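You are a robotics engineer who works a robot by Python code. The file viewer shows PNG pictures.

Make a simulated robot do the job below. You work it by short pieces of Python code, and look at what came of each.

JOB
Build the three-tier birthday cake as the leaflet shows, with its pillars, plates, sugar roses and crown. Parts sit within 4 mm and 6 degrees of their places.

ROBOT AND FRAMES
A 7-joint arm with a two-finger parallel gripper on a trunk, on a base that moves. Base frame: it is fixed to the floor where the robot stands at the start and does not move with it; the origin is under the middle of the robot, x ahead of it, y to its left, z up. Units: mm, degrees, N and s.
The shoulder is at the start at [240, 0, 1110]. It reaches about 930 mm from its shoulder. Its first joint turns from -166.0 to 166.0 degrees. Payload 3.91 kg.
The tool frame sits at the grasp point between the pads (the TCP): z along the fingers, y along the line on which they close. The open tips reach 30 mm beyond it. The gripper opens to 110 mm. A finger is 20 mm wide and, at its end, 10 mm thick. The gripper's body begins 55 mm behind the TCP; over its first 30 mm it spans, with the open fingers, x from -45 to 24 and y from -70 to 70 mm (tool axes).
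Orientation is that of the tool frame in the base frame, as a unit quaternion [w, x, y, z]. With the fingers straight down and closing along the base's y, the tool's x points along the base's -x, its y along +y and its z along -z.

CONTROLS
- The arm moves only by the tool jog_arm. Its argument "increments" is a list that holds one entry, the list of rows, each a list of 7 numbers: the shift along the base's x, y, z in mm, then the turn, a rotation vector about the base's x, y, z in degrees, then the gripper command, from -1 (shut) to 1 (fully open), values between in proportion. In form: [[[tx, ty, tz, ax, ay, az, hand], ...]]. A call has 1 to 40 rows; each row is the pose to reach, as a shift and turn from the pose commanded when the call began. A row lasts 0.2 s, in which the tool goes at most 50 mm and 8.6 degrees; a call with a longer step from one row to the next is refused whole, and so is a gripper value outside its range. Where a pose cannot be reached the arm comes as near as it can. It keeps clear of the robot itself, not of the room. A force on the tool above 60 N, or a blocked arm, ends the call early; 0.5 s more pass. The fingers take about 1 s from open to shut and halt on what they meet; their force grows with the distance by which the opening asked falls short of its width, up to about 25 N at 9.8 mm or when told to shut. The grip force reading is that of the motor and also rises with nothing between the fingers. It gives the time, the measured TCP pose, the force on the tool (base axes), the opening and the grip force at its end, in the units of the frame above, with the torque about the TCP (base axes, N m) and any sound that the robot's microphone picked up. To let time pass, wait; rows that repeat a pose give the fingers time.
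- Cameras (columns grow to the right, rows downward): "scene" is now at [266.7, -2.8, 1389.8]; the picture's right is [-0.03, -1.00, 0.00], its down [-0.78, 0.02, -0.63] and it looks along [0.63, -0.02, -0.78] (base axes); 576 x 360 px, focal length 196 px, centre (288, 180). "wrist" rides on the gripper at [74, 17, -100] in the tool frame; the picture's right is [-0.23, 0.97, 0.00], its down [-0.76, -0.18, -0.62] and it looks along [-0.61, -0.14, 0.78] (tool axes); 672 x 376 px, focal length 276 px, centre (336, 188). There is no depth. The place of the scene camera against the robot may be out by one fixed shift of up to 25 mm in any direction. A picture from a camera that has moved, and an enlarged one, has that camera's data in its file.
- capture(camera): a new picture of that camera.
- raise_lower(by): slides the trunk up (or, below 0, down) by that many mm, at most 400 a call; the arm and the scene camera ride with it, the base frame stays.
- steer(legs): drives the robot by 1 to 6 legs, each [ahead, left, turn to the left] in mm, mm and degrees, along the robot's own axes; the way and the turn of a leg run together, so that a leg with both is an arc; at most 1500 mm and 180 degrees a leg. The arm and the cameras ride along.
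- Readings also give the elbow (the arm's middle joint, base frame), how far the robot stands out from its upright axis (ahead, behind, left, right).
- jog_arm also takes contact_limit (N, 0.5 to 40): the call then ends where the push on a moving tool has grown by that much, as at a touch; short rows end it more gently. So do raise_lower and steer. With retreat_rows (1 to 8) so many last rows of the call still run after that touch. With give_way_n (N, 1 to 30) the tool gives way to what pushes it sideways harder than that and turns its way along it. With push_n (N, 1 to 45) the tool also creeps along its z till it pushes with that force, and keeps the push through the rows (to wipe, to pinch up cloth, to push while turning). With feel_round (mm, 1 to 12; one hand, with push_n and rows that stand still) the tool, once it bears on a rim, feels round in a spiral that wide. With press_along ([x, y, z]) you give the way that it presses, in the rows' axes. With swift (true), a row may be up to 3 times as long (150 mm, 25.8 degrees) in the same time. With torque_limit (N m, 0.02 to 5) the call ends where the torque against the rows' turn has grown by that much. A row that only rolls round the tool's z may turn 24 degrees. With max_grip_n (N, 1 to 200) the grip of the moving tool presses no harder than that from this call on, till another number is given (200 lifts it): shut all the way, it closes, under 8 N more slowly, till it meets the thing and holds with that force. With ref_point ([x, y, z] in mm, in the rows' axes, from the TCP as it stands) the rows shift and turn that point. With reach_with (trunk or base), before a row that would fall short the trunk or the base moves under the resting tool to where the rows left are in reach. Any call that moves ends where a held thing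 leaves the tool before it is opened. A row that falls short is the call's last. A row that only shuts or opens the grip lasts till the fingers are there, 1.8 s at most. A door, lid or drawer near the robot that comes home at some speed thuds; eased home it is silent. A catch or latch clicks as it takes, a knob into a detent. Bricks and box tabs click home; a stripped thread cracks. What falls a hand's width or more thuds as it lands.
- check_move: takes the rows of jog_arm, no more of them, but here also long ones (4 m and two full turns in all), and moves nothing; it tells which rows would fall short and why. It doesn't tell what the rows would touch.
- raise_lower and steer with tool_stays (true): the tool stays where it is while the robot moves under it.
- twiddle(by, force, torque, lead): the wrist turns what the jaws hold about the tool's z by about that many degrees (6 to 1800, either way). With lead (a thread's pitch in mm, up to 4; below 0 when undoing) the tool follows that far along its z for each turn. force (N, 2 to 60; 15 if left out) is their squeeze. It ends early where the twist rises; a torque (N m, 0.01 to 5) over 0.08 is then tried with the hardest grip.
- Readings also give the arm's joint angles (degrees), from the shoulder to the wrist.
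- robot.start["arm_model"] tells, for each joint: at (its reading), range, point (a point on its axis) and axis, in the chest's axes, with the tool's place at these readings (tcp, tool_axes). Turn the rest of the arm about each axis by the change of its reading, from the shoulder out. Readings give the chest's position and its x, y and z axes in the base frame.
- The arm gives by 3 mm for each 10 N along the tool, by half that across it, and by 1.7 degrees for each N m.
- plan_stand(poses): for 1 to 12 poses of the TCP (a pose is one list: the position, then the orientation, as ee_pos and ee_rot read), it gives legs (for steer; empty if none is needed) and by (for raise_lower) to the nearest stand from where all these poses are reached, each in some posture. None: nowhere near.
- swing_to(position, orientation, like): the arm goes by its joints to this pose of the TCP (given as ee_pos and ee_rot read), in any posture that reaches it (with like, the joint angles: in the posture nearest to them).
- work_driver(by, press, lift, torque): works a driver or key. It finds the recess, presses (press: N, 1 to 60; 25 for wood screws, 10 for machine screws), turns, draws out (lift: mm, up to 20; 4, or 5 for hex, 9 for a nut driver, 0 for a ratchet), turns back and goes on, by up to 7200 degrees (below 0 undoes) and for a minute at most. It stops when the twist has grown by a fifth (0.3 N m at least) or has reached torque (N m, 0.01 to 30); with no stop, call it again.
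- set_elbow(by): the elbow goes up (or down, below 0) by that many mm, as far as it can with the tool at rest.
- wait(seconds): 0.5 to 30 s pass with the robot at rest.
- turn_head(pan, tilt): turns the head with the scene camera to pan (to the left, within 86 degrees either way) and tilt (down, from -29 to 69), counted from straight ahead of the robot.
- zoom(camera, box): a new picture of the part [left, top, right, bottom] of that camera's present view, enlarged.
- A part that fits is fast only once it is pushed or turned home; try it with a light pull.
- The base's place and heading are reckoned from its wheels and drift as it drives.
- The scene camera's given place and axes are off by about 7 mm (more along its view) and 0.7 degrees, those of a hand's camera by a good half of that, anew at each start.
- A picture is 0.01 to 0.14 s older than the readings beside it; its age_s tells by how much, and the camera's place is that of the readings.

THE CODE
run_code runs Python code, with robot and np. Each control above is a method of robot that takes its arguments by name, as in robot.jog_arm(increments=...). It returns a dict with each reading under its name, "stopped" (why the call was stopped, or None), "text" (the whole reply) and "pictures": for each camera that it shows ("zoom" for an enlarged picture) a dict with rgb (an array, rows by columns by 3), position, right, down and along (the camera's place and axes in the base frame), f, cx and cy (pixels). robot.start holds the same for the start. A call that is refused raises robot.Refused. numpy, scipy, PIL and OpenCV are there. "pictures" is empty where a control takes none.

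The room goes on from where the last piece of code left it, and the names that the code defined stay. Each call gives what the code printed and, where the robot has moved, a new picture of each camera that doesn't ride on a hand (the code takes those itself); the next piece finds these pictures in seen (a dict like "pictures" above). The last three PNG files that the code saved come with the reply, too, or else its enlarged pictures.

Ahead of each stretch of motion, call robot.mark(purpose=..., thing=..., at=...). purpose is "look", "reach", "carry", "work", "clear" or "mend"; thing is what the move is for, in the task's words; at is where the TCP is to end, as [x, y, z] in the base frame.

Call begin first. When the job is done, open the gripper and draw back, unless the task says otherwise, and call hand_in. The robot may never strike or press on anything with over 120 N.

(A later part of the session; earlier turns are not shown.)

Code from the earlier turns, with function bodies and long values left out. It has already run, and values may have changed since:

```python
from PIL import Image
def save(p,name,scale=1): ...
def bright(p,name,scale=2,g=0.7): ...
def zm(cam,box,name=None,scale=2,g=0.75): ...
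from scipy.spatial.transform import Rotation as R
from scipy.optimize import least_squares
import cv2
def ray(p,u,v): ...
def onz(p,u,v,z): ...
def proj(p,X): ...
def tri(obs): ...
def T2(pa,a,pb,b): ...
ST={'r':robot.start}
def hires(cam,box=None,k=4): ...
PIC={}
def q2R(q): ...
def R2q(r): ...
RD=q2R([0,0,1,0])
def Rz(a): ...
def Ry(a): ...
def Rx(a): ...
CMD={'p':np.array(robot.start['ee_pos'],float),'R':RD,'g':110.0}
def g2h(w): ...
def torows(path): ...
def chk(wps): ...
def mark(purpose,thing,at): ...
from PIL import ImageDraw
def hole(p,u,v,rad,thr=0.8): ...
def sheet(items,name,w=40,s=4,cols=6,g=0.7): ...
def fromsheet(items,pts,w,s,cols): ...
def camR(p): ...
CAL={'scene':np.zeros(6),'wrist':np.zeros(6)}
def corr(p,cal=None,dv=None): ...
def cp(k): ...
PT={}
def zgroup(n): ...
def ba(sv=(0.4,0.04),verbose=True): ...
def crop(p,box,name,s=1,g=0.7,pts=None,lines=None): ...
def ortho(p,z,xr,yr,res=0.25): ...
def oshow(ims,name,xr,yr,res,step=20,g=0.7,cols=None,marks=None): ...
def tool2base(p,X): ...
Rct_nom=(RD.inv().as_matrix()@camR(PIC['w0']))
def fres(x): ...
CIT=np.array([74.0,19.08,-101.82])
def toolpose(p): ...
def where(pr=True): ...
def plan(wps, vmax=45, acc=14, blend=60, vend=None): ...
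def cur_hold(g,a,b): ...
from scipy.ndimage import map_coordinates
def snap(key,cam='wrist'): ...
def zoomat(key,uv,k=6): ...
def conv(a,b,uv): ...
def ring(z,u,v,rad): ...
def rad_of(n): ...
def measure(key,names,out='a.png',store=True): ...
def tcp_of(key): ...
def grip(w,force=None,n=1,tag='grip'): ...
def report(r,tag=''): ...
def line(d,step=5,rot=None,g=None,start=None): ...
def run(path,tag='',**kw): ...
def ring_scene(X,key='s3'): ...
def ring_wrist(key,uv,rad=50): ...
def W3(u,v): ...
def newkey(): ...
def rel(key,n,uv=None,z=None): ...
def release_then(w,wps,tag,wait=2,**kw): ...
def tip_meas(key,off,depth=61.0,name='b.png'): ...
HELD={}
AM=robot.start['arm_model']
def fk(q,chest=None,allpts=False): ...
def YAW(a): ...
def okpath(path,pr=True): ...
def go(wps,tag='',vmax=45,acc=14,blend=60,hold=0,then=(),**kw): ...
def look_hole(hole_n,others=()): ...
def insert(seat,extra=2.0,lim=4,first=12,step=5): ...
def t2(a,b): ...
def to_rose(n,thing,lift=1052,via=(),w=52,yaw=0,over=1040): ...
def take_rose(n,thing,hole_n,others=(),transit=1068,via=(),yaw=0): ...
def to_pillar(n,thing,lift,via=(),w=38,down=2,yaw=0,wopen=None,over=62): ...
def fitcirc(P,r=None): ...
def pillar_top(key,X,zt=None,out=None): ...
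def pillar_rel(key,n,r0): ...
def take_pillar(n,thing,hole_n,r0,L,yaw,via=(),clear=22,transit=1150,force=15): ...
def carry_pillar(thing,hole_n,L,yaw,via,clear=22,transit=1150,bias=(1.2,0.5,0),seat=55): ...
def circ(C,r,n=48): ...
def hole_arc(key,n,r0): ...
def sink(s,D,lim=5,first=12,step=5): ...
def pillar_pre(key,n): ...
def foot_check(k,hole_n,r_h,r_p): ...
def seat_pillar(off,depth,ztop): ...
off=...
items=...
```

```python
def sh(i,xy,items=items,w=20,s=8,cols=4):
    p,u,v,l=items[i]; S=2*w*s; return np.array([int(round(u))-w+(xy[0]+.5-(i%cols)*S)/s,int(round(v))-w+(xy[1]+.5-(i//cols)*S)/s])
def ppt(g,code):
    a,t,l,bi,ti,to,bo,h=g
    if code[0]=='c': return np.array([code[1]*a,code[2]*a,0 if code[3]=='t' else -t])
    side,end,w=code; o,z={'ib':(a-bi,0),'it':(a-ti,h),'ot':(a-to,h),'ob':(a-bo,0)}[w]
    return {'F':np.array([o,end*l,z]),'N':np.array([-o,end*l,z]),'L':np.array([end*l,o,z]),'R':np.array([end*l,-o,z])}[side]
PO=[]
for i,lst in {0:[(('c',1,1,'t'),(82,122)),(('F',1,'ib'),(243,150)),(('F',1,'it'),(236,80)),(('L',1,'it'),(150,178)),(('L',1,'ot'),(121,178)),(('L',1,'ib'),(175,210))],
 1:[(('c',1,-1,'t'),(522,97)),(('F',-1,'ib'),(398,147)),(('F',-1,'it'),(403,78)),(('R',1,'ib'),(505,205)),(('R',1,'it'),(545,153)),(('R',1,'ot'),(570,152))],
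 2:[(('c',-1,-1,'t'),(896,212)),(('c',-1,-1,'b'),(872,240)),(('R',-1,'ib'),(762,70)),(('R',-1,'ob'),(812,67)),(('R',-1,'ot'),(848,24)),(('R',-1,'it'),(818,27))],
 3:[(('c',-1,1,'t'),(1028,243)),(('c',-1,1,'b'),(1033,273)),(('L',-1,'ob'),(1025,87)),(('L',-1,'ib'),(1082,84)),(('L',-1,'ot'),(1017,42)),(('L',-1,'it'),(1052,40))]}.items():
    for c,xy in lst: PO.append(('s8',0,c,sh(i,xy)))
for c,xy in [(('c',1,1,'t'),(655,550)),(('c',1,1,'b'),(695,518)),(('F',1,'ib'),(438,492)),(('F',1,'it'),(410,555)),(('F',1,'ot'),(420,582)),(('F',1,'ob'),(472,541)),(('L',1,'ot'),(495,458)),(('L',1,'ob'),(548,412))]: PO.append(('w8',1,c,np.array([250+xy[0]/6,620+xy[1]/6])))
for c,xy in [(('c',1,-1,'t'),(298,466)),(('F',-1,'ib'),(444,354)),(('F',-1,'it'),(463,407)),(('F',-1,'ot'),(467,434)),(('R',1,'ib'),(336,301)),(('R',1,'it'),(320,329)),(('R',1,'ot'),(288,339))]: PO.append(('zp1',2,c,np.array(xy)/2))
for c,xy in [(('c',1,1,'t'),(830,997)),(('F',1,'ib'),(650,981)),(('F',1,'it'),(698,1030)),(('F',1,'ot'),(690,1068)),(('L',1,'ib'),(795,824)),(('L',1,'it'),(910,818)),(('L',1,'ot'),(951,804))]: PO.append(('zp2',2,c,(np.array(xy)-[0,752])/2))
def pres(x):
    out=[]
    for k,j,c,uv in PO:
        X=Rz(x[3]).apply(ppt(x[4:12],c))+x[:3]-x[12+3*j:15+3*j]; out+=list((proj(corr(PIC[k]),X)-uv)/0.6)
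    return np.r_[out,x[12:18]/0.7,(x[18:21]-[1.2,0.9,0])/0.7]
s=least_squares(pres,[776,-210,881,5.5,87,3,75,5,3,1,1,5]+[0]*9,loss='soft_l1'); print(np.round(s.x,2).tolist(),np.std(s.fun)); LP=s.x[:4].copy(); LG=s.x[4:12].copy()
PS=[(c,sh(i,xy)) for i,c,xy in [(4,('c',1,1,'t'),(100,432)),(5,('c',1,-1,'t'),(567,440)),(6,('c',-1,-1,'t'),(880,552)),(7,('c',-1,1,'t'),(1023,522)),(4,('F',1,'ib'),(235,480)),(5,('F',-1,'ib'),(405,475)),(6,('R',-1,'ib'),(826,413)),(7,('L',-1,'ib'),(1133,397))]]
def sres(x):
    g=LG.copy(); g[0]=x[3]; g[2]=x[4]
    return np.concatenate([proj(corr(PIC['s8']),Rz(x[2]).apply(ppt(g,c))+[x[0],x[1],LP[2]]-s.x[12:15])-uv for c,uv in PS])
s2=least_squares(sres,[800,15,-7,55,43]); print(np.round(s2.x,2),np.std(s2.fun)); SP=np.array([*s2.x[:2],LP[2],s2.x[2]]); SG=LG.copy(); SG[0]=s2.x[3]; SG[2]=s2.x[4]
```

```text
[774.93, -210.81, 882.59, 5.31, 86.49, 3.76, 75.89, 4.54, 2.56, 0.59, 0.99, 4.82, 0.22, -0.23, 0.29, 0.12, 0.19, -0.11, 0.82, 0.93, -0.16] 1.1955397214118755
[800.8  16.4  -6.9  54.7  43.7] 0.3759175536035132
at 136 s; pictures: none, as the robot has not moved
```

```python
MCT=Rct_nom@R.from_rotvec(np.radians(CAL['wrist'][3:])).as_matrix()
def toolcam(p):
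    q=dict(p); q.update(position=CIT,right=MCT[:,0],down=MCT[:,1],along=MCT[:,2]); return q
def plane_img(p,O,U,V,ur,vr,res):
    us=np.arange(ur[0],ur[1],res)+res/2; vs=np.arange(vr[0],vr[1],res)+res/2
    A,B=np.meshgrid(us,vs); X=np.array(O)+A[...,None]*np.array(U)+B[...,None]*np.array(V)
    uv=proj(p,X.reshape(-1,3)).reshape(*A.shape,2)-.5
    a=cv2.remap(p['rgb'],uv[...,0].astype('float32'),uv[...,1].astype('float32'),cv2.INTER_CUBIC)
    a=(a/255.)**.7; a=(a/np.percentile(a,99.7)).clip(0,1); c=Image.fromarray((a*255).astype('uint8')); d=ImageDraw.Draw(c)
    for u in range(int(np.ceil(ur[0]/10))*10,int(ur[1]),10):
        d.text(((u-ur[0])/res-6,2),str(u),fill=(255,255,0))
        for v in range(int(np.ceil(vr[0]/10))*10,int(vr[1]),10):
            x,y=(u-ur[0])/res,(v-vr[0])/res; d.line([x-3,y,x+3,y],fill=(0,255,0)); d.line([x,y-3,x,y+3],fill=(0,255,0)); d.text((2,y-5),str(v),fill=(255,255,0))
    return c
plane_img(toolcam(PIC['w7']),[10,0,0],[0,1,0],[0,0,1],(-55,55),(-45,40),0.1).save('a.png')
zm('scene',[0,110,192,230],'b.png')
print(PIC['w7']['opening'])
```

```text
37.7
at 136 s; pictures: a.png, b.png
```

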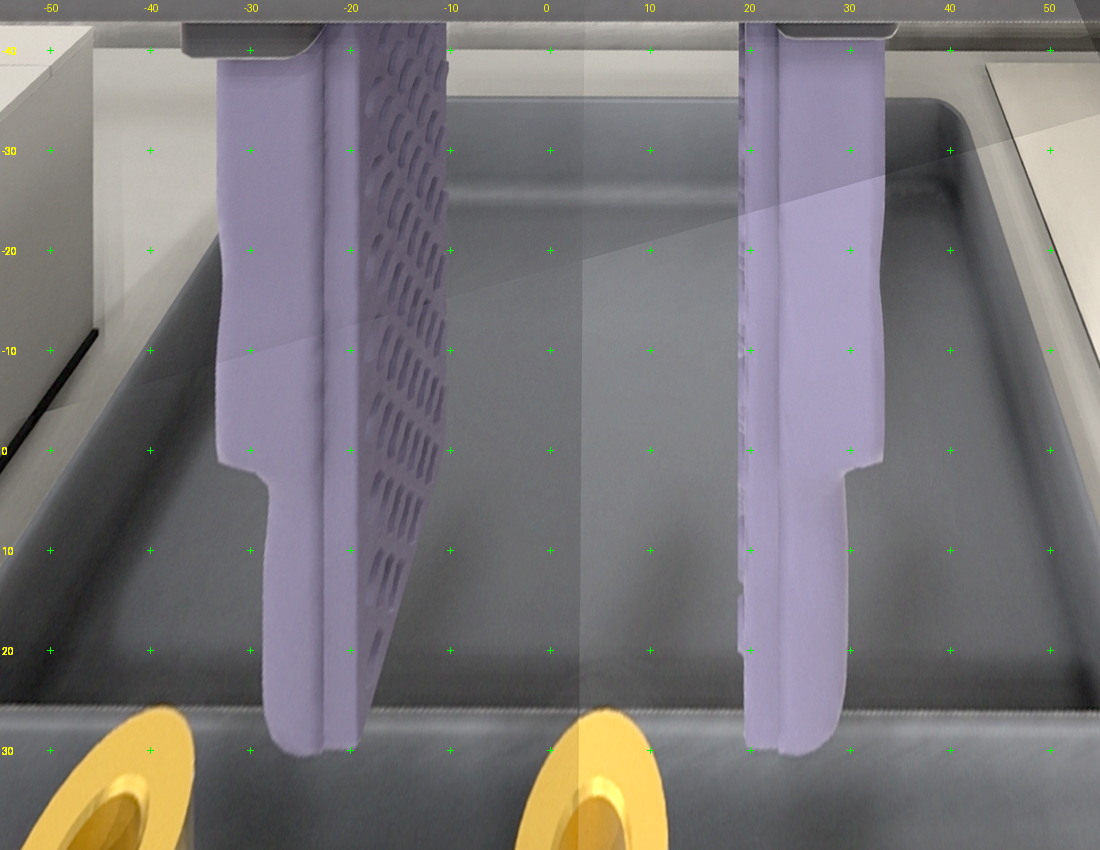

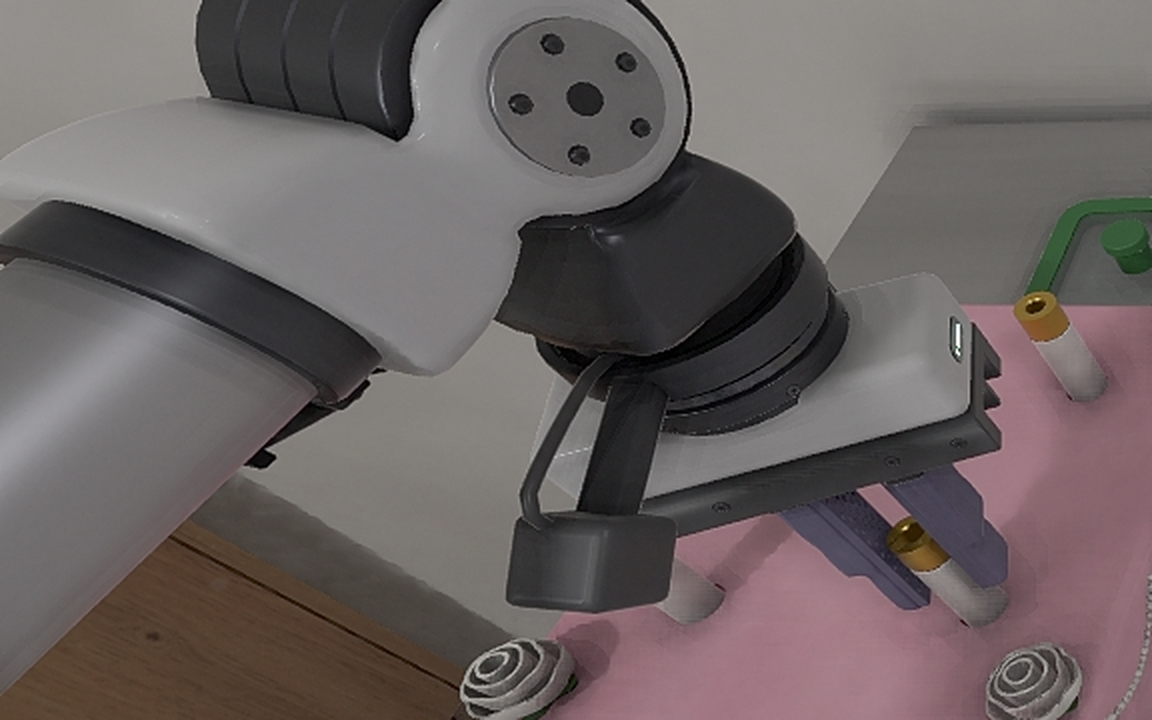

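```python
AX=[np.array(a)/np.linalg.norm(a) for a in AM['axis']]; AP=[np.array(p,float) for p in AM['point']]; LIM=np.array(AM['range']); AT=np.array(AM['at'])
def fkj(q,chest):
    Rm=np.eye(3); t=np.zeros(3); pts=[]; ax=[]
    for i in range(7):
        pts.append(Rm@AP[i]+t+chest); ax.append(Rm@AX[i])
        Ri=R.from_rotvec(AX[i]*np.radians(q[i]-AT[i])).as_matrix(); t=t+Rm@(AP[i]-Ri@AP[i]); Rm=Rm@Ri
    p=Rm@np.array(AM['tcp'])+t+chest; Rt=Rm@np.array(AM['tool_axes']).T
    J=np.array([np.r_[np.cross(a,p-c)/300,a] for a,c in zip(ax,pts)]).T
    return p,Rt,pts,J
def ikstep(q,p,Rt,chest,W=np.ones(7)):
    q=np.array(q,float)
    for it in range(30):
        a,b,pts,J=fkj(q,chest); e=np.r_[(p-a)/300,R.from_matrix(Rt.as_matrix()@b.T).as_rotvec()]
        if np.linalg.norm(e)<1e-4: break
        Jw=J*W; dq=W*(Jw.T@np.linalg.solve(Jw@Jw.T+1e-4*np.eye(6),e)); dq*=min(1,0.15/np.abs(dq).max()); q=np.clip(q+np.degrees(dq),LIM[:,0],LIM[:,1])
    return q,np.linalg.norm(e[:3])*300,pts
def simulate(path,q0=None,chest=None):
    q=np.array(ST['r']['joint angles'] if q0 is None else q0); chest=np.array(ST['r']['chest position'] if chest is None else chest,float)-[0,0,2.5]; out=[]
    for p,Rt,g in path:
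        q,e,pts=ikstep(q,p,Rt,chest); out.append((q,e,pts,p,Rt,g))
    return out
def boxd(P,c,h,yaw=0):
    L=Rz(-yaw).apply(P-np.array(c)); d=np.abs(L)-np.array(h); return np.linalg.norm(np.maximum(d,0),axis=1)+np.minimum(d.max(1),0)
CK=np.mean([PT[n] for n in('BP_FL','BP_FR','BP_NL','BP_NR')],0); v=PT['B_FL']+PT['B_FR']-PT['B_NL']-PT['B_NR']; w=PT['B_FL']+PT['B_NL']-PT['B_FR']-PT['B_NR']; CKY=(np.degrees(np.arctan2(v[1],v[0]))+np.degrees(np.arctan2(-w[0],w[1])))/2; print(CK,CKY)
OB={'table':((800,0,761),(301,1200,100),0),'mat':((700,-222,864),(179,330,2.5),0),'bottom':((*CK[:2],920),(118,118,60),CKY),'pillars':((*CK[:2],983),(69,69,28),CKY),'mid':((606,-7,917),(80,80,39),0),'top':((608,-212,915),(48,48,36),0),
'thin':((779,-413,945),(8,96,44),0),'roses':((626,-437,905),(88,96,56),0),'leaf1':((940,-30,890),(43,205,60),0),'leaf2':((1000,-30,980),(50,205,70),0),'leaf3':((1050,-30,1080),(45,205,70),0),'wall':((1200,0,1200),(100,2000,1000),0)}
def body(pts,p,Rt,g):
    S,E,Wc=pts[1],pts[3],pts[5]; t=np.linspace(0,1,12)[:,None]
    parts={'upper':(S+(E-S)*t,60),'elbow':(E[None],75),'fore':(E+(Wc-E)*t,58),'wrist':(Wc+(p+Rt.apply([0,0,-110])-Wc)*t[::3],50)}
    parts['body']=(p+Rt.apply([[x,y,z] for x in(-45,-10,24) for y in np.linspace(-70,70,9) for z in(-55,-70,-85)]),0)
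    parts['cam']=(p+Rt.apply([[82,19,-108],[82,0,-108],[82,38,-108]]),22)
    return parts
def clearance(sim,skip=()):
    best={}
    for i,(q,e,pts,p,Rt,g) in enumerate(sim):
        for pn,(P,r) in body(pts,p,Rt,g).items():
            for on,(c,h,y) in OB.items():
                if on in skip: continue
                d=boxd(P,c,h,y).min()-r
                if d<best.get((pn,on),(1e9,))[0]: best[pn,on]=(round(float(d),1),i)
    return sorted([(v,k) for k,v in best.items()])[:6]
def simrep(path,**kw):
    sim=simulate(path,**kw); Q=np.array([s[0] for s in sim]); print('rows',len(path),'max err',round(max(s[1] for s in sim),1),'q end',Q[-1],'\n  min',Q.min(0),'max',Q.max(0),'elbow',sim[-1][2][3]); print('  ',clearance(sim)); return sim
TH=52.0
def plate_grasp(pose,g,side_deg,wt=5.3,uc=1.2,th=TH,flip=True):
    """side_deg: direction from the plate's centre to the gripped edge, in the plate's frame"""
    Y=Rz(pose[3]+side_deg-90); Rt=Y*Rx(-th)*(Rz(180) if flip else Rz(0))*RD
    E=np.array(pose[:3])+Y.apply([0,g[0],0]); w=Rt.apply([0,0,1]); u=Y.apply([0,-np.cos(np.radians(th)),np.sin(np.radians(th))])
    return E+w*(wt-30)+u*uc,Rt,w,u
LP[:3]=[775.0,-210.8,882.6]; LG[0]=86.7
gp,gR,gw,gu=plate_grasp(LP,LG,90,uc=2.0); print(gp,gw,gu)
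p0=CMD['p'].copy()
wps=[(np.r_[p0[:2],1075],),((700,90,1090),Rz(100)*Ry(-18)*RD),(gp-gw*60+[0,0,70],Rz(5.3)*Rx(-45)*Rz(175)*RD),(gp-gw*40,gR)]
path=plan(wps,blend=40); sim=simrep(path+[(gp,gR,16)]); okpath(path+[(gp,gR,16)])
```

```text
[702.  290.2 955.7] -2.5167630861762937
[ 765.3 -106.3  899.4] [ 0.1 -0.8 -0.6] [ 0.1 -0.6  0.8]
rows 31 max err 0.0 q end [-73.4  97.3 106.6 119.6  40.2  39.6 -19.2] 
  min [-106.    97.3   70.6  112.    35.1   39.6  -19.2] max [-73.4 124.  106.6 123.2  75.2 100.8 145.9] elbow [ 485.1  273.3 1137.9]
   [((11.6, 30), ('body', 'mat')), ((17.1, 30), ('body', 'table')), ((21.4, 29), ('body', 'mid')), ((23.3, 30), ('wrist', 'mid')), ((31.4, 30), ('fore', 'mid')), ((36.3, 30), ('fore', 'pillars'))]
at 136 s; pictures: scene
```

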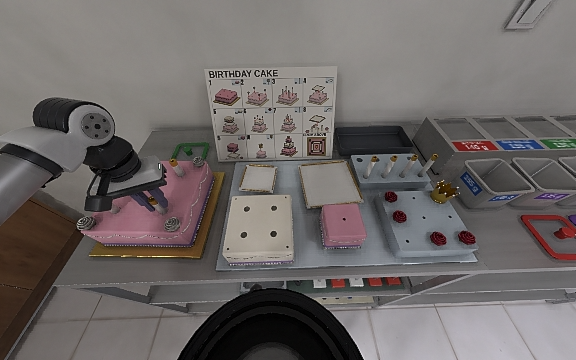

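```python
LPD=np.array([CK[0],CK[1],1015.0,CKY]); dp,dR,dw,du=plate_grasp(LPD,LG,180,uc=1.2); print(dp,dw)
sv=dict(CMD); CMD['p']=gp.copy(); CMD['R']=gR
cpath=plan([(gp+[0,0,60],),(np.r_[gp[0]-20,gp[1]+20,1075],Rz(5)*gR),((640,170,1085),Rz(55)*gR),(dp+[0,0,50],dR),(dp,dR)]); simrep(cpath,q0=sim[-1][0]); CMD.update(sv)
mark('clear','thick pillar',np.r_[p0[:2],1075]); grip(38,tag='open')
mark('reach','large plate',gp)
wps=[(np.r_[p0[:2],1075],),((700,90,1090),Rz(100)*Ry(-18)*RD),(gp-gw*60+[0,0,70],Rz(5.3)*Rx(-45)*Rz(175)*RD,17),(gp-gw*35,gR)]
r=go(wps,'pre-plate',blend=40); print(r['elbow'])
PIC['w10']=hires('wrist',[0,0,672,282],4); bright(PIC['w10'],'b.png',0.55)
```

```text
[ 596.7  294.8 1031.2] [ 0.8 -0.  -0.6]
rows 19 max err 0.0 q end [-142.3  116.    93.1  128.5   33.5   26.5  -43.1] 
  min [-144.5   98.1   79.7  120.    26.3   26.5  -45.4] max [-73.8 118.4 105.4 132.6  39.5  47.7 -19.7] elbow [ 115.6  165.9 1258.1]
   [((21.8, 0), ('body', 'mat')), ((22.5, 2), ('body', 'mid')), ((26.9, 0), ('wrist', 'mid')), ((27.3, 0), ('body', 'table')), ((40.1, 0), ('fore', 'mid')), ((41.5, 0), ('cam', 'leaf1'))]
open t=137.2 pos=[640.4, 232.4, 1008.2] err=[ 1.3 -1.2  0. ] rerr=[0.21, 0.15, -0.08] F=[0.3, 0.4, -0.4] T=[-0.02, 0.02, 0.0] op=37.8 ff=0.0 stop=None
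    mean force: [-0.15, -0.01, 0.4]
pre-plate t=143.7 pos=[763.5, -79.1, 921.4] err=[ 0.8 -0.2  0.5] rerr=[-0.16, 0.14, 0.23] F=[0.8, -0.4, -0.3] T=[0.0, -0.03, 0.0] op=17.4 ff=0.0 stop=None
    q [-79.1, 87.9, 97.9, 119.0, 50.7, 51.4, -27.2]
[452.6, 287.6, 1086.7]
at 144 s; pictures: scene, b.png
```

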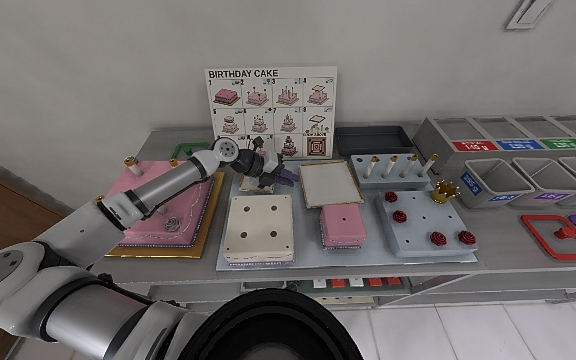

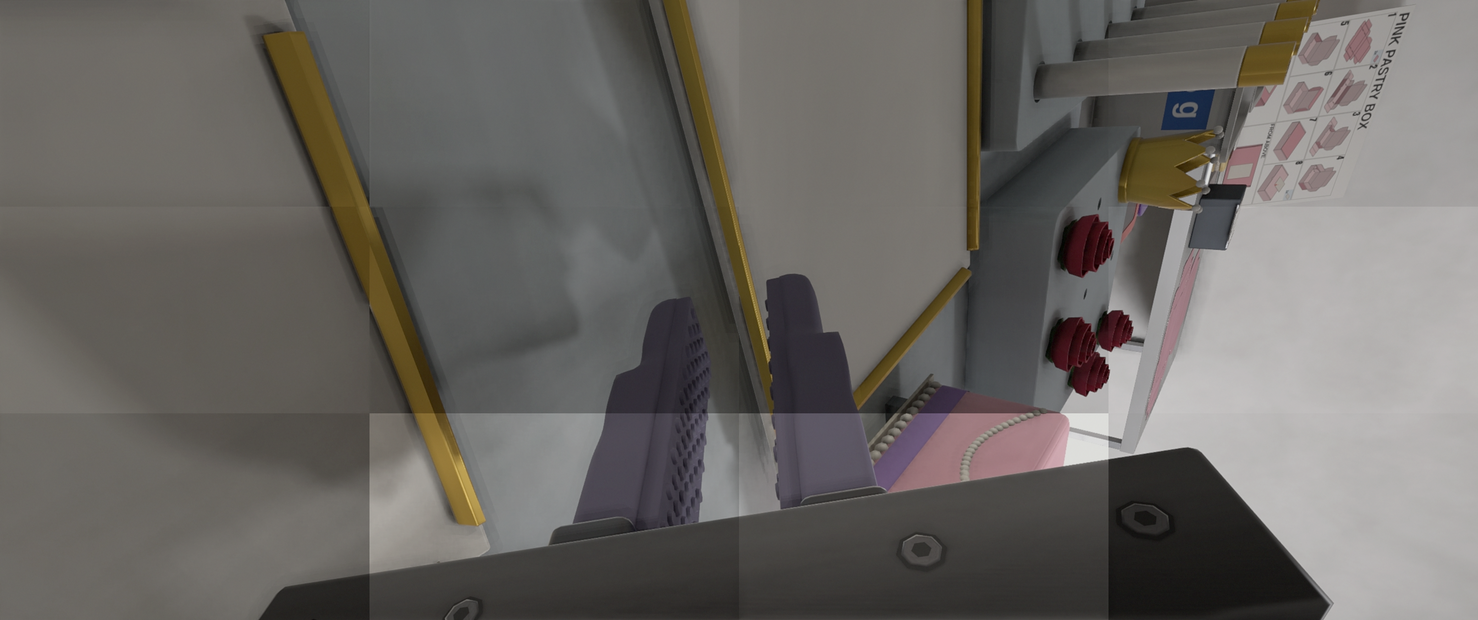

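```python
def now_clear():
    q=ST['r']['joint angles']; p,Rt,pts,J=fkj(q,np.array(ST['r']['chest position'])-[0,0,2.5]); print('elbow',pts[3],clearance([(q,0,pts,p,R.from_matrix(Rt),0)]))
now_clear(); simrep([(gp,gR,16)])
def plate_lines(pose,g,Rp=None):
    Rp=Rz(pose[3]) if Rp is None else Rp; L=[]
    for tb in 'tb': L.append([ppt(g,('c',a,b,tb)) for a,b in((1,1),(1,-1),(-1,-1),(-1,1),(1,1))])
    for sd in 'FNLR':
        L.append([ppt(g,(sd,e,w)) for e,w in((1,'ib'),(-1,'ib'),(-1,'it'),(1,'it'),(1,'ot'),(-1,'ot'),(-1,'it'))]); L.append([ppt(g,(sd,1,'ib')),ppt(g,(sd,1,'it'))])
    return [Rp.apply(np.array(l))+pose[:3] for l in L]
def plines(q,Ls):
    out=[]
    for l in Ls:
        for a,b in zip(l[:-1],l[1:]):
            P=a+(b-a)*np.linspace(0,1,12)[:,None]; P=P[(P-q['position'])@q['along']>8]
            if len(P)>1: out.append(proj(q,P))
    return out
q=corr(PIC['w10']); crop(PIC['w10'],(1100,0,1850,800),'a.png',1.5,lines=plines(q,plate_lines(LP,LG)))
zm('wrist',[380,150,470,215],'b.png',g=0.55)
```

```text
elbow [ 453.   286.1 1083.9] [((15.1, 0), ('fore', 'pillars')), ((22.1, 0), ('body', 'mid')), ((22.5, 0), ('fore', 'bottom')), ((28.7, 0), ('wrist', 'mid')), ((29.6, 0), ('body', 'mat')), ((35.1, 0), ('body', 'table'))]
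rows 1 max err 0.0 q end [-75.8  87.4 100.5 119.6  53.6  47.1 -29.3] 
  min [-75.8  87.4 100.5 119.6  53.6  47.1 -29.3] max [-75.8  87.4 100.5 119.6  53.6  47.1 -29.3] elbow [ 472.2  279.5 1079.4]
   [((11.6, 0), ('body', 'mat')), ((13.6, 0), ('fore', 'pillars')), ((14.5, 0), ('fore', 'bottom')), ((17.1, 0), ('body', 'table')), ((23.3, 0), ('wrist', 'mid')), ((24.3, 0), ('body', 'mid'))]
at 144 s; pictures: a.png, b.png
```

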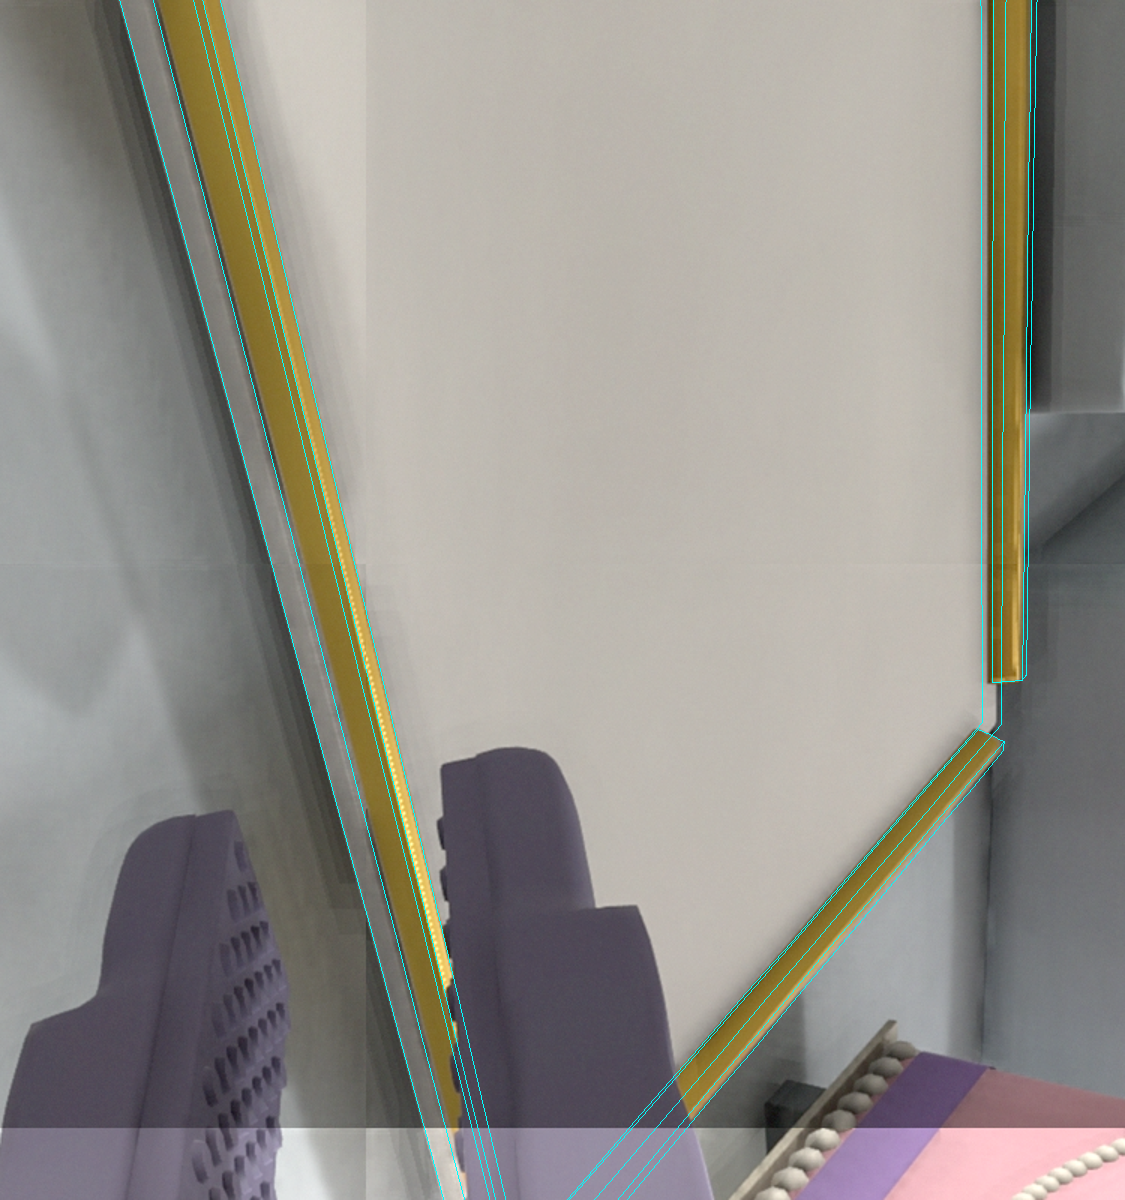

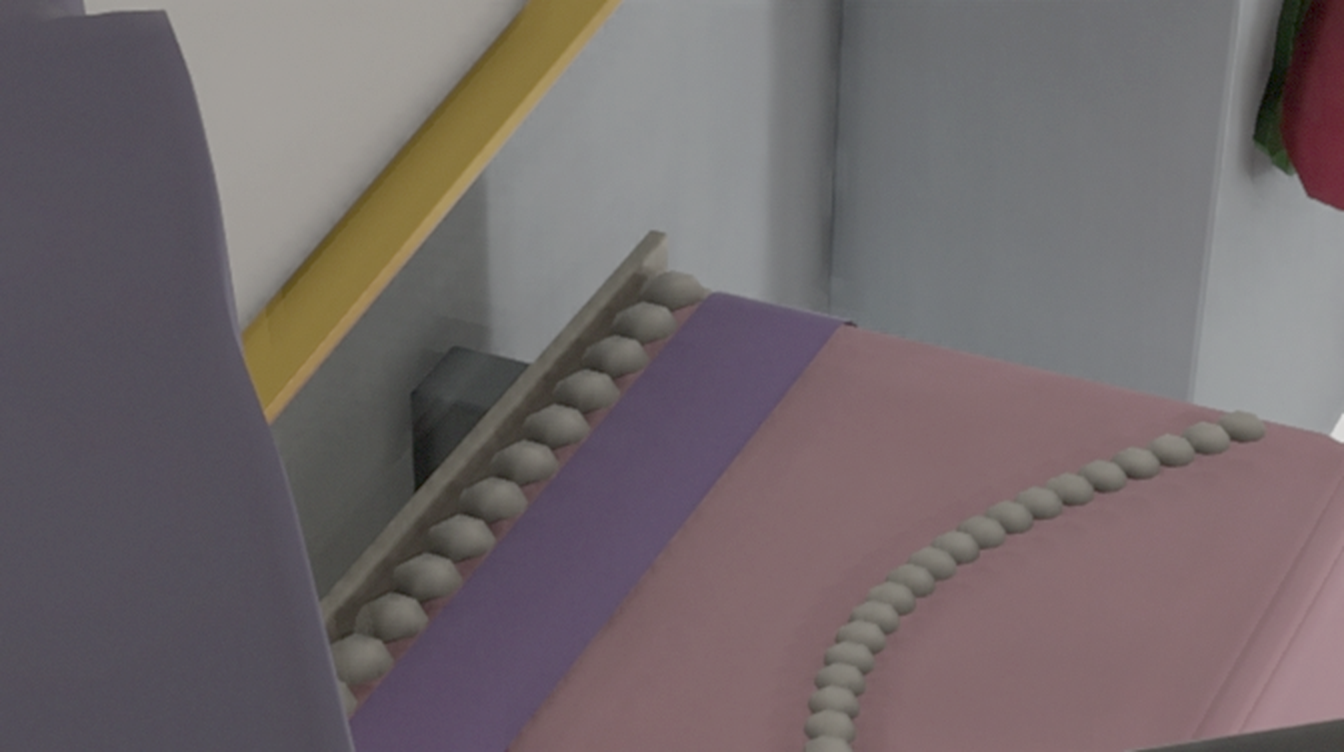

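```python
from scipy.spatial import ConvexHull
def goldness(p):
    if 'gold' not in p:
        a=cv2.GaussianBlur(p['rgb'].astype('float32'),(0,0),0.8); p['gold']=(a[...,1]-a[...,2])/(a.sum(2)+20)
    return p['gold']
def rim_pts(g,sd): return np.array([ppt(g,(sd,e,w)) for e in(1,-1) for w in('ib','it','ot','ob')])
RE=[(0,1),(1,2),(2,3),(3,0),(4,5),(5,6),(6,7),(7,4),(0,4),(1,5),(2,6),(3,7)]
def rim_matches(p,q,pos,Rp,g,search=8):
    G=goldness(p); H,W=G.shape; out=[]
    for sd in 'FNLR':
        V=Rp.apply(rim_pts(g,sd))+pos; cen=V.mean(0); C=q['position']
        for i,j in RE:
            n=np.cross(V[j]-V[i],V[i]-C); n/=np.linalg.norm(n); sdist=(V-C)@n
            if sdist.min()<-1e-6 and sdist.max()>1e-6: continue
            L=np.linalg.norm(V[j]-V[i]); ts=np.linspace(0.02,0.98,40) if L>20 else np.array([0.3,0.5,0.7])
            for t in ts:
                X=V[i]+t*(V[j]-V[i])
                if (X-C)@q['along']<15: continue
                u=proj(q,X); d=proj(q,X+(V[j]-V[i])/L*0.1)-u
                if np.linalg.norm(d)<1e-3: continue
                d/=np.linalg.norm(d); nn=np.array([-d[1],d[0]])
                if (proj(q,X+n*np.sign(sdist.sum())*0.1)-u)@nn>0: nn=-nn
                ss=np.arange(-search,search+.01,0.25); P=u+ss[:,None]*nn
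                if P.min()<2 or P[:,0].max()>W-2 or P[:,1].max()>H-2: continue
                pr=map_coordinates(G,[P[:,1]-.5,P[:,0]-.5],order=1)
                if pr.max()-pr.min()<0.1: continue
                gr=-np.gradient(pr); k=np.argmax(gr)
                if k<4 or k>len(ss)-5 or pr[max(0,k-10)]-pr[min(len(ss)-1,k+10)]<0.07: continue
                out.append((sd,i,j,t,P[k],nn))
    return out
def rim_res(ms,q,pos,Rp,g):
    V={sd:Rp.apply(rim_pts(g,sd))+pos for sd in 'FNLR'}
    X=np.array([V[sd][i]+t*(V[sd][j]-V[sd][i]) for sd,i,j,t,P,nn in ms])
    return ((proj(q,X)-np.array([m[4] for m in ms]))*np.array([m[5] for m in ms])).sum(1)
def fit_plate(p,q,pos,Rp,g,searches=(14,7,5),free=True,prior=(20,10)):
    pos=np.array(pos,float); pos0=pos.copy(); R0=Rp
    for se in searches:
        ms=rim_matches(p,q,pos,Rp,g,se)
        f=lambda x:np.r_[rim_res(ms,q,pos+x[:3],R.from_rotvec(np.radians(x[3:]))*Rp,g),(pos+x[:3]-pos0)/prior[0],np.degrees((R.from_rotvec(np.radians(x[3:]))*Rp*R0.inv()).as_rotvec())/prior[1]]
        s=least_squares(f,np.zeros(6),loss='cauchy',f_scale=max(0.7,se/6)); pos=pos+s.x[:3]; Rp=R.from_rotvec(np.radians(s.x[3:]))*Rp
    e=s.fun[:-6]; sd=np.sqrt(np.diag(np.linalg.inv(s.jac.T@s.jac)))*0.7
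    print('fit n',len(e),{k:sum(m[0]==k for m in ms) for k in 'FNLR'},'med',round(float(np.median(np.abs(e))),2),'sd',np.round(sd,2).tolist()); return pos,Rp
# joint fit of the geometry over several views
views=['w10','zp1','zp2','w7','wp1','w8','w9','s8']; grp=[0,1,1,2,1,3,4,5]; off0=np.array([[0,0,0],[1.2,.9,0],[0,0,0],[0,0,0],[0,0,0],[0,0,0]],float)
x=np.r_[LP,LG,off0.ravel(),np.zeros(18)]
def vq(k,j,x): return corr(PIC[k],None,np.r_[x[12+3*j:15+3*j],x[30+3*j:33+3*j]])
for se in (8,5):
    MS=[rim_matches(PIC[k],vq(k,j,x),x[:3],Rz(x[3]),x[4:12],se) for k,j in zip(views,grp)]
    f=lambda y:np.concatenate([rim_res(ms,vq(k,j,y),y[:3],Rz(y[3]),y[4:12]) for ms,k,j in zip(MS,views,grp) if ms]+[(y[12:30]-off0.ravel())/0.25,y[30:]/0.04,(y[4:6]-[87,4])/0.1,(y[4:12]-LG)/2])
    s=least_squares(f,x,loss='soft_l1',f_scale=0.7); x=s.x
print([len(m) for m in MS],np.round(x[:12],2).tolist(),np.round(x[12:30],1).reshape(-1,3).tolist(),np.median(np.abs(s.fun)))
```

```text
[188, 52, 31, 107, 135, 143, 35, 346] [774.74, -211.28, 882.27, 5.41, 87.0, 4.0, 75.9, 4.91, 3.04, 0.9, 1.21, 4.61] [[0.3, 0.5, 0.0], [0.8, 0.4, -0.4], [-0.1, 0.6, -0.0], [-0.0, 0.0, 0.0], [0.1, -0.0, 0.4], [-0.0, -0.4, 0.0]] 0.3276737546134865
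at 144 s; pictures: none, as the robot has not moved
```

```python
LP=x[:4].copy(); LG=x[4:12].copy()
def plate_in_tool(key,pos_b,Rp_b,g,**kw):
    """fit in the tool's own frame; pos_b,Rp_b: guess in the base frame"""
    t,Rt=toolpose(PIC[key]); pos,Rp=fit_plate(PIC[key],toolcam(PIC[key]),Rt.inv().apply(np.array(pos_b)-t),Rt.inv()*Rp_b,g,**kw); return pos,Rp
pt,Rpt=plate_in_tool('w10',LP[:3],Rz(LP[3]),LG); t,Rt=toolpose(PIC['w10'])
print('base',t+Rt.apply(pt),np.round((Rt*Rpt).as_euler('xyz',degrees=True),2))
A=pt+Rpt.apply([0,87,-4]); B=pt+Rpt.apply([0,87-LG[4],LG[7]]); print('A',np.round(A,2).tolist(),'B',np.round(B,2).tolist(),'along',np.round(Rpt.apply([1,0,0]),4).tolist())
# mat height from the feet of the blocks and the riser
q=corr(PIC['w10']); z=zm('wrist',[380,150,470,215]); z['cam']='wrist'; qz=corr(z)
for zz in (864,866.5): print('riser corners',onz(qz,455/2,347/2,zz),onz(qz,412/2,392/2,zz))
print('board corner',onz(qz,651/2,231/2,880.4),onz(qz,666/2,234/2,882.4))
xr,yr=(500,900),(-60,160)
oshow([ortho(corr(PIC[k]),866.0,xr,yr,0.5) for k in('s8','w8','w9')],'a.png',xr,yr,0.5)
```

```text
fit n 188 {'F': 0, 'N': 67, 'L': 58, 'R': 63} med 0.25 sd [0.4, 0.03, 0.41, 0.07, 0.12, 0.02]
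base [ 774.5 -211.4  881.9] [0.1 0.  5.4]
A [-1.13, -5.33, 62.88] B [-1.16, 3.35, 60.02] along [1.0, 0.003, -0.0006]
riser corners [ 642.4 -250.8  864. ] [ 642.5 -241.7  864. ]
riser corners [ 645.9 -246.2  866.5] [ 646.  -237.2  866.5]
board corner [ 654.5 -261.   880.4] [ 655.2 -260.1  882.4]
at 144 s; pictures: a.png
```

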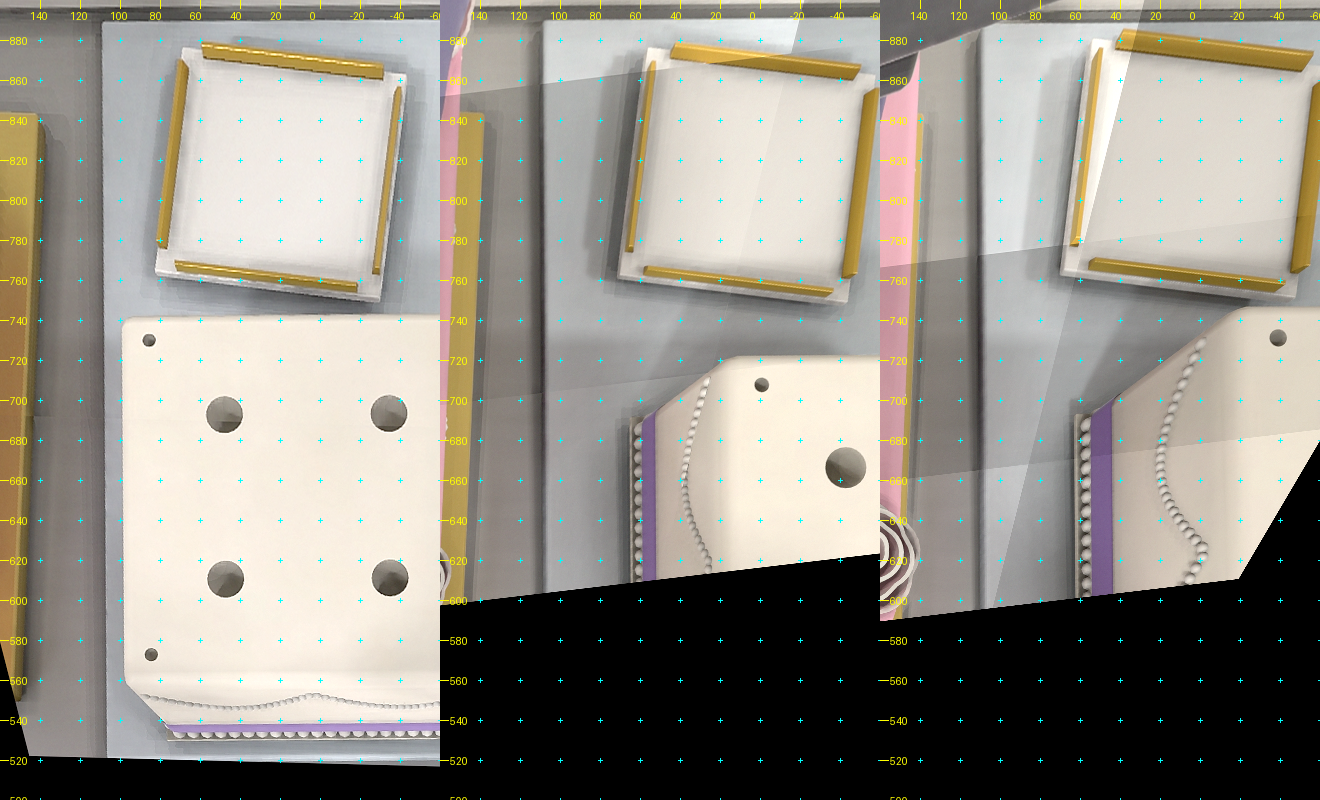

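```python
mark('reach','large plate',gp)
r=robot.set_elbow(by=60); report(r,'elbow'); print(r['joint angles']); now_clear()
def edge_now(key,pose,g,side,box=[168,0,504,188]):
    PIC[key]=hires('wrist',box,4); pt,Rpt=plate_in_tool(key,pose[:3],Rz(pose[3]),g); S=Rz(side-90)
    A=pt+Rpt.apply(S.apply([0,g[0],-4])); B=pt+Rpt.apply(S.apply([0,g[0]-g[4],g[7]])); t,Rt=toolpose(PIC[key])
    print('A',np.round(A,2).tolist(),'B',np.round(B,2).tolist(),'base',t+Rt.apply(pt),np.round((Rt*Rpt).as_euler('xyz',degrees=True),2)); HELD['pt']=pt; HELD['Rpt']=Rpt; return A,B
A,B=edge_now('e1',LP,LG,90)
d=CMD['R'].apply([A[0],(A[1]+B[1])/2+0.3,A[2]-38]); CMD['g0']=CMD['g']
r=run(line(d,8,g=13.8),'advance'); A,B=edge_now('e2',LP,LG,90); bright(PIC['e2'],'a.png',0.9)
```

```text
elbow t=144.8 pos=[763.2, -79.2, 921.5] err=[ 0.5 -0.3  0.6] rerr=[-0.16, 0.09, 0.13] F=[0.1, 0.1, 0.3] T=[-0.03, -0.01, -0.03] op=17.4 ff=0.0 stop=None
[-77.2, 97.8, 103.7, 119.1, 38.5, 44.5, -17.9]
elbow [ 461.9  281.6 1141.2] [((20.5, 0), ('body', 'mid')), ((27.4, 0), ('wrist', 'mid')), ((29.7, 0), ('body', 'mat')), ((35.2, 0), ('body', 'table')), ((35.8, 0), ('fore', 'pillars')), ((39.8, 0), ('fore', 'bottom'))]
fit n 189 {'F': 0, 'N': 67, 'L': 59, 'R': 63} med 0.29 sd [0.42, 0.04, 0.42, 0.07, 0.13, 0.03]
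A [-0.51, -5.36, 62.76] B [-0.52, 3.31, 59.89] base [ 774.6 -211.5  882.7] [0.1 0.1 5.3]
advance t=145.9 pos=[764.7, -98.9, 904.6] err=[ 0.7 -1.  -0.5] rerr=[-0.0, 0.05, 0.02] F=[0.1, 0.2, -0.7] T=[0.01, 0.0, 0.0] op=14.2 ff=0.0 stop=None
fit n 169 {'F': 0, 'N': 56, 'L': 49, 'R': 64} med 0.3 sd [0.36, 0.03, 0.34, 0.06, 0.11, 0.03]
A [-0.35, -4.18, 37.68] B [-0.37, 4.49, 34.8] base [ 774.3 -210.4  882.5] [0.1 0.1 5.3]
at 146 s; pictures: scene, a.png
```

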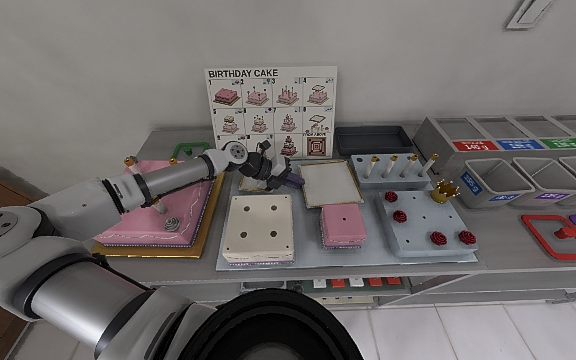

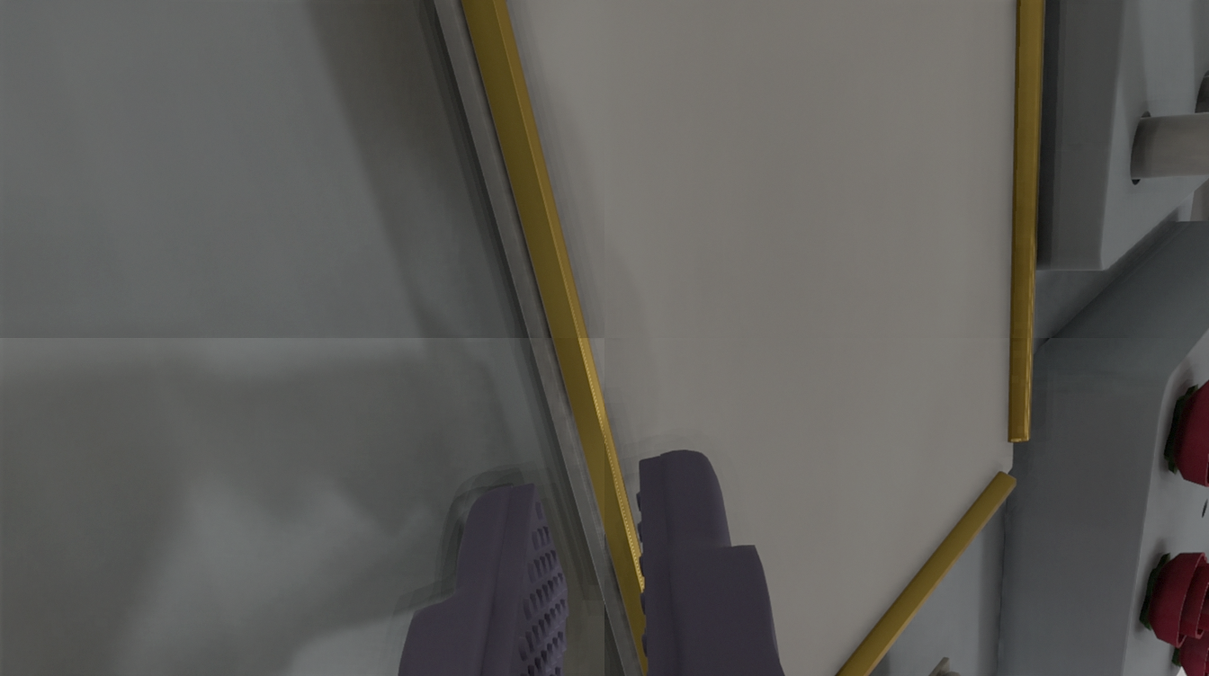

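```python
d=CMD['R'].apply([0,(A[1]+B[1])/2+0.3,A[2]-27.0])
r=run(line(d,2.7),'in',contact_limit=2.5); A,B=edge_now('e3',LP,LG,90); zm('wrist',[290,110,380,180],'a.png',g=0.6)
```

```text
in t=147.4 pos=[765.1, -106.2, 900.3] err=[ 0.4 -0.5  0.8] rerr=[-0.0, 0.05, 0.02] F=[0.1, -0.3, 0.4] T=[0.0, -0.01, -0.02] op=14.2 ff=0.1 stop=stopped in row 4: the force on the tool changed by as much as was asked; th
fit n 162 {'F': 0, 'N': 50, 'L': 48, 'R': 64} med 0.3 sd [0.39, 0.03, 0.36, 0.07, 0.12, 0.03]
A [-0.91, -5.28, 28.71] B [-0.93, 3.39, 25.83] base [ 773.4 -211.7  881.4] [ 0.1 -0.   5.4]
at 147 s; pictures: scene, a.png
```

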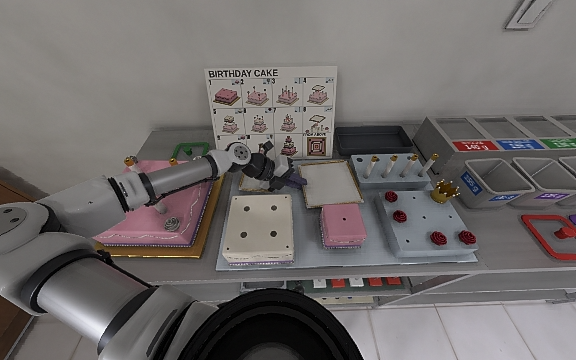

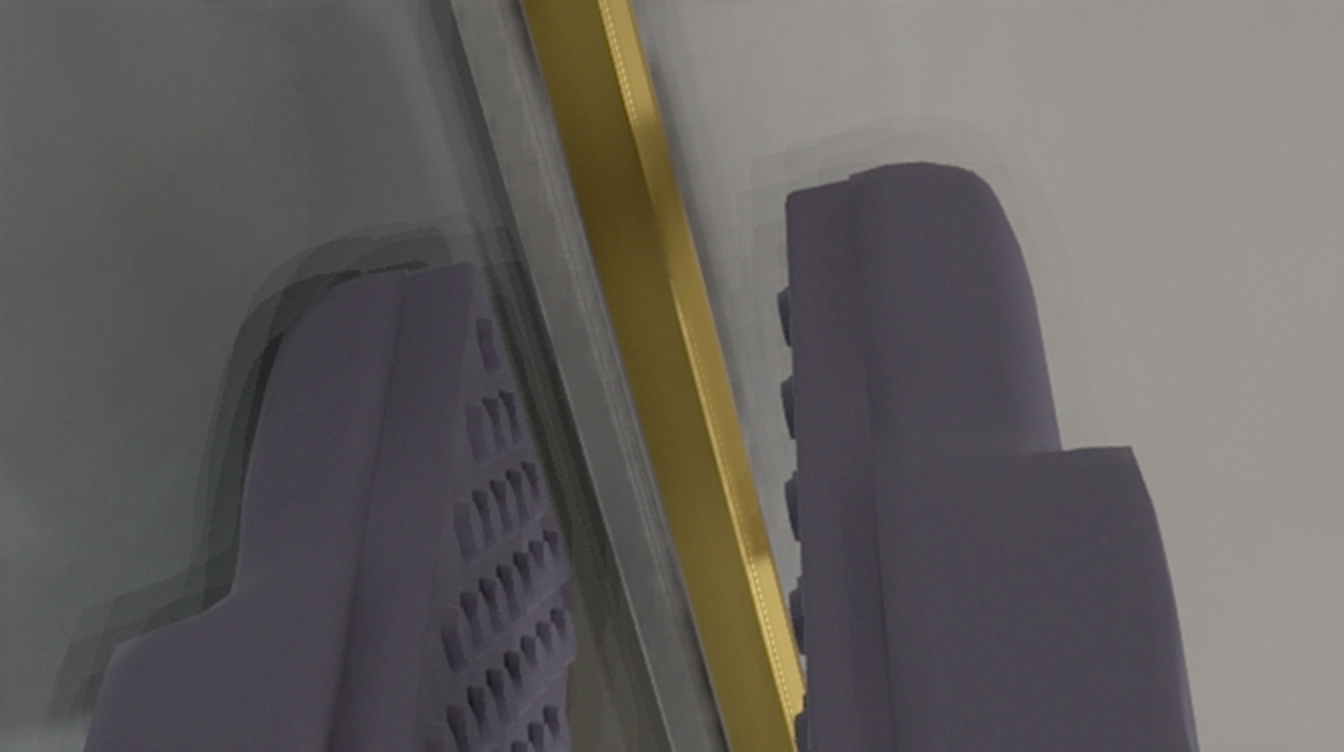

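```python
PIC['s9']=hires('scene',[226,150,322,210],6); q=corr(PIC['s9']); t,Rt=toolpose(PIC['e3'])
bl=[t+Rt.apply(np.array([[24,-70,-55],[24,70,-55],[-45,70,-55],[-45,-70,-55],[24,-70,-55]]))]
crop(PIC['s9'],(0,0,576,360),'a.png',2.2,lines=plines(q,plate_lines(SP,SG)[:1]+bl))
PIC['w11']=hires('wrist',[0,94,336,376],4); q=corr(PIC['w11']); crop(PIC['w11'],(0,0,1344,1128),'b.png',0.9,lines=plines(q,plate_lines(SP,SG)))
print(bl)
```

```text
[array([[ 779.8,  -17.3,  878.2],
       [ 788.2, -103.1,  988.5],
       [ 719.5, -109.7,  988.6],
       [ 711.1,  -24. ,  878.2],
       [ 779.8,  -17.3,  878.2]])]
at 147 s; pictures: a.png, b.png
```

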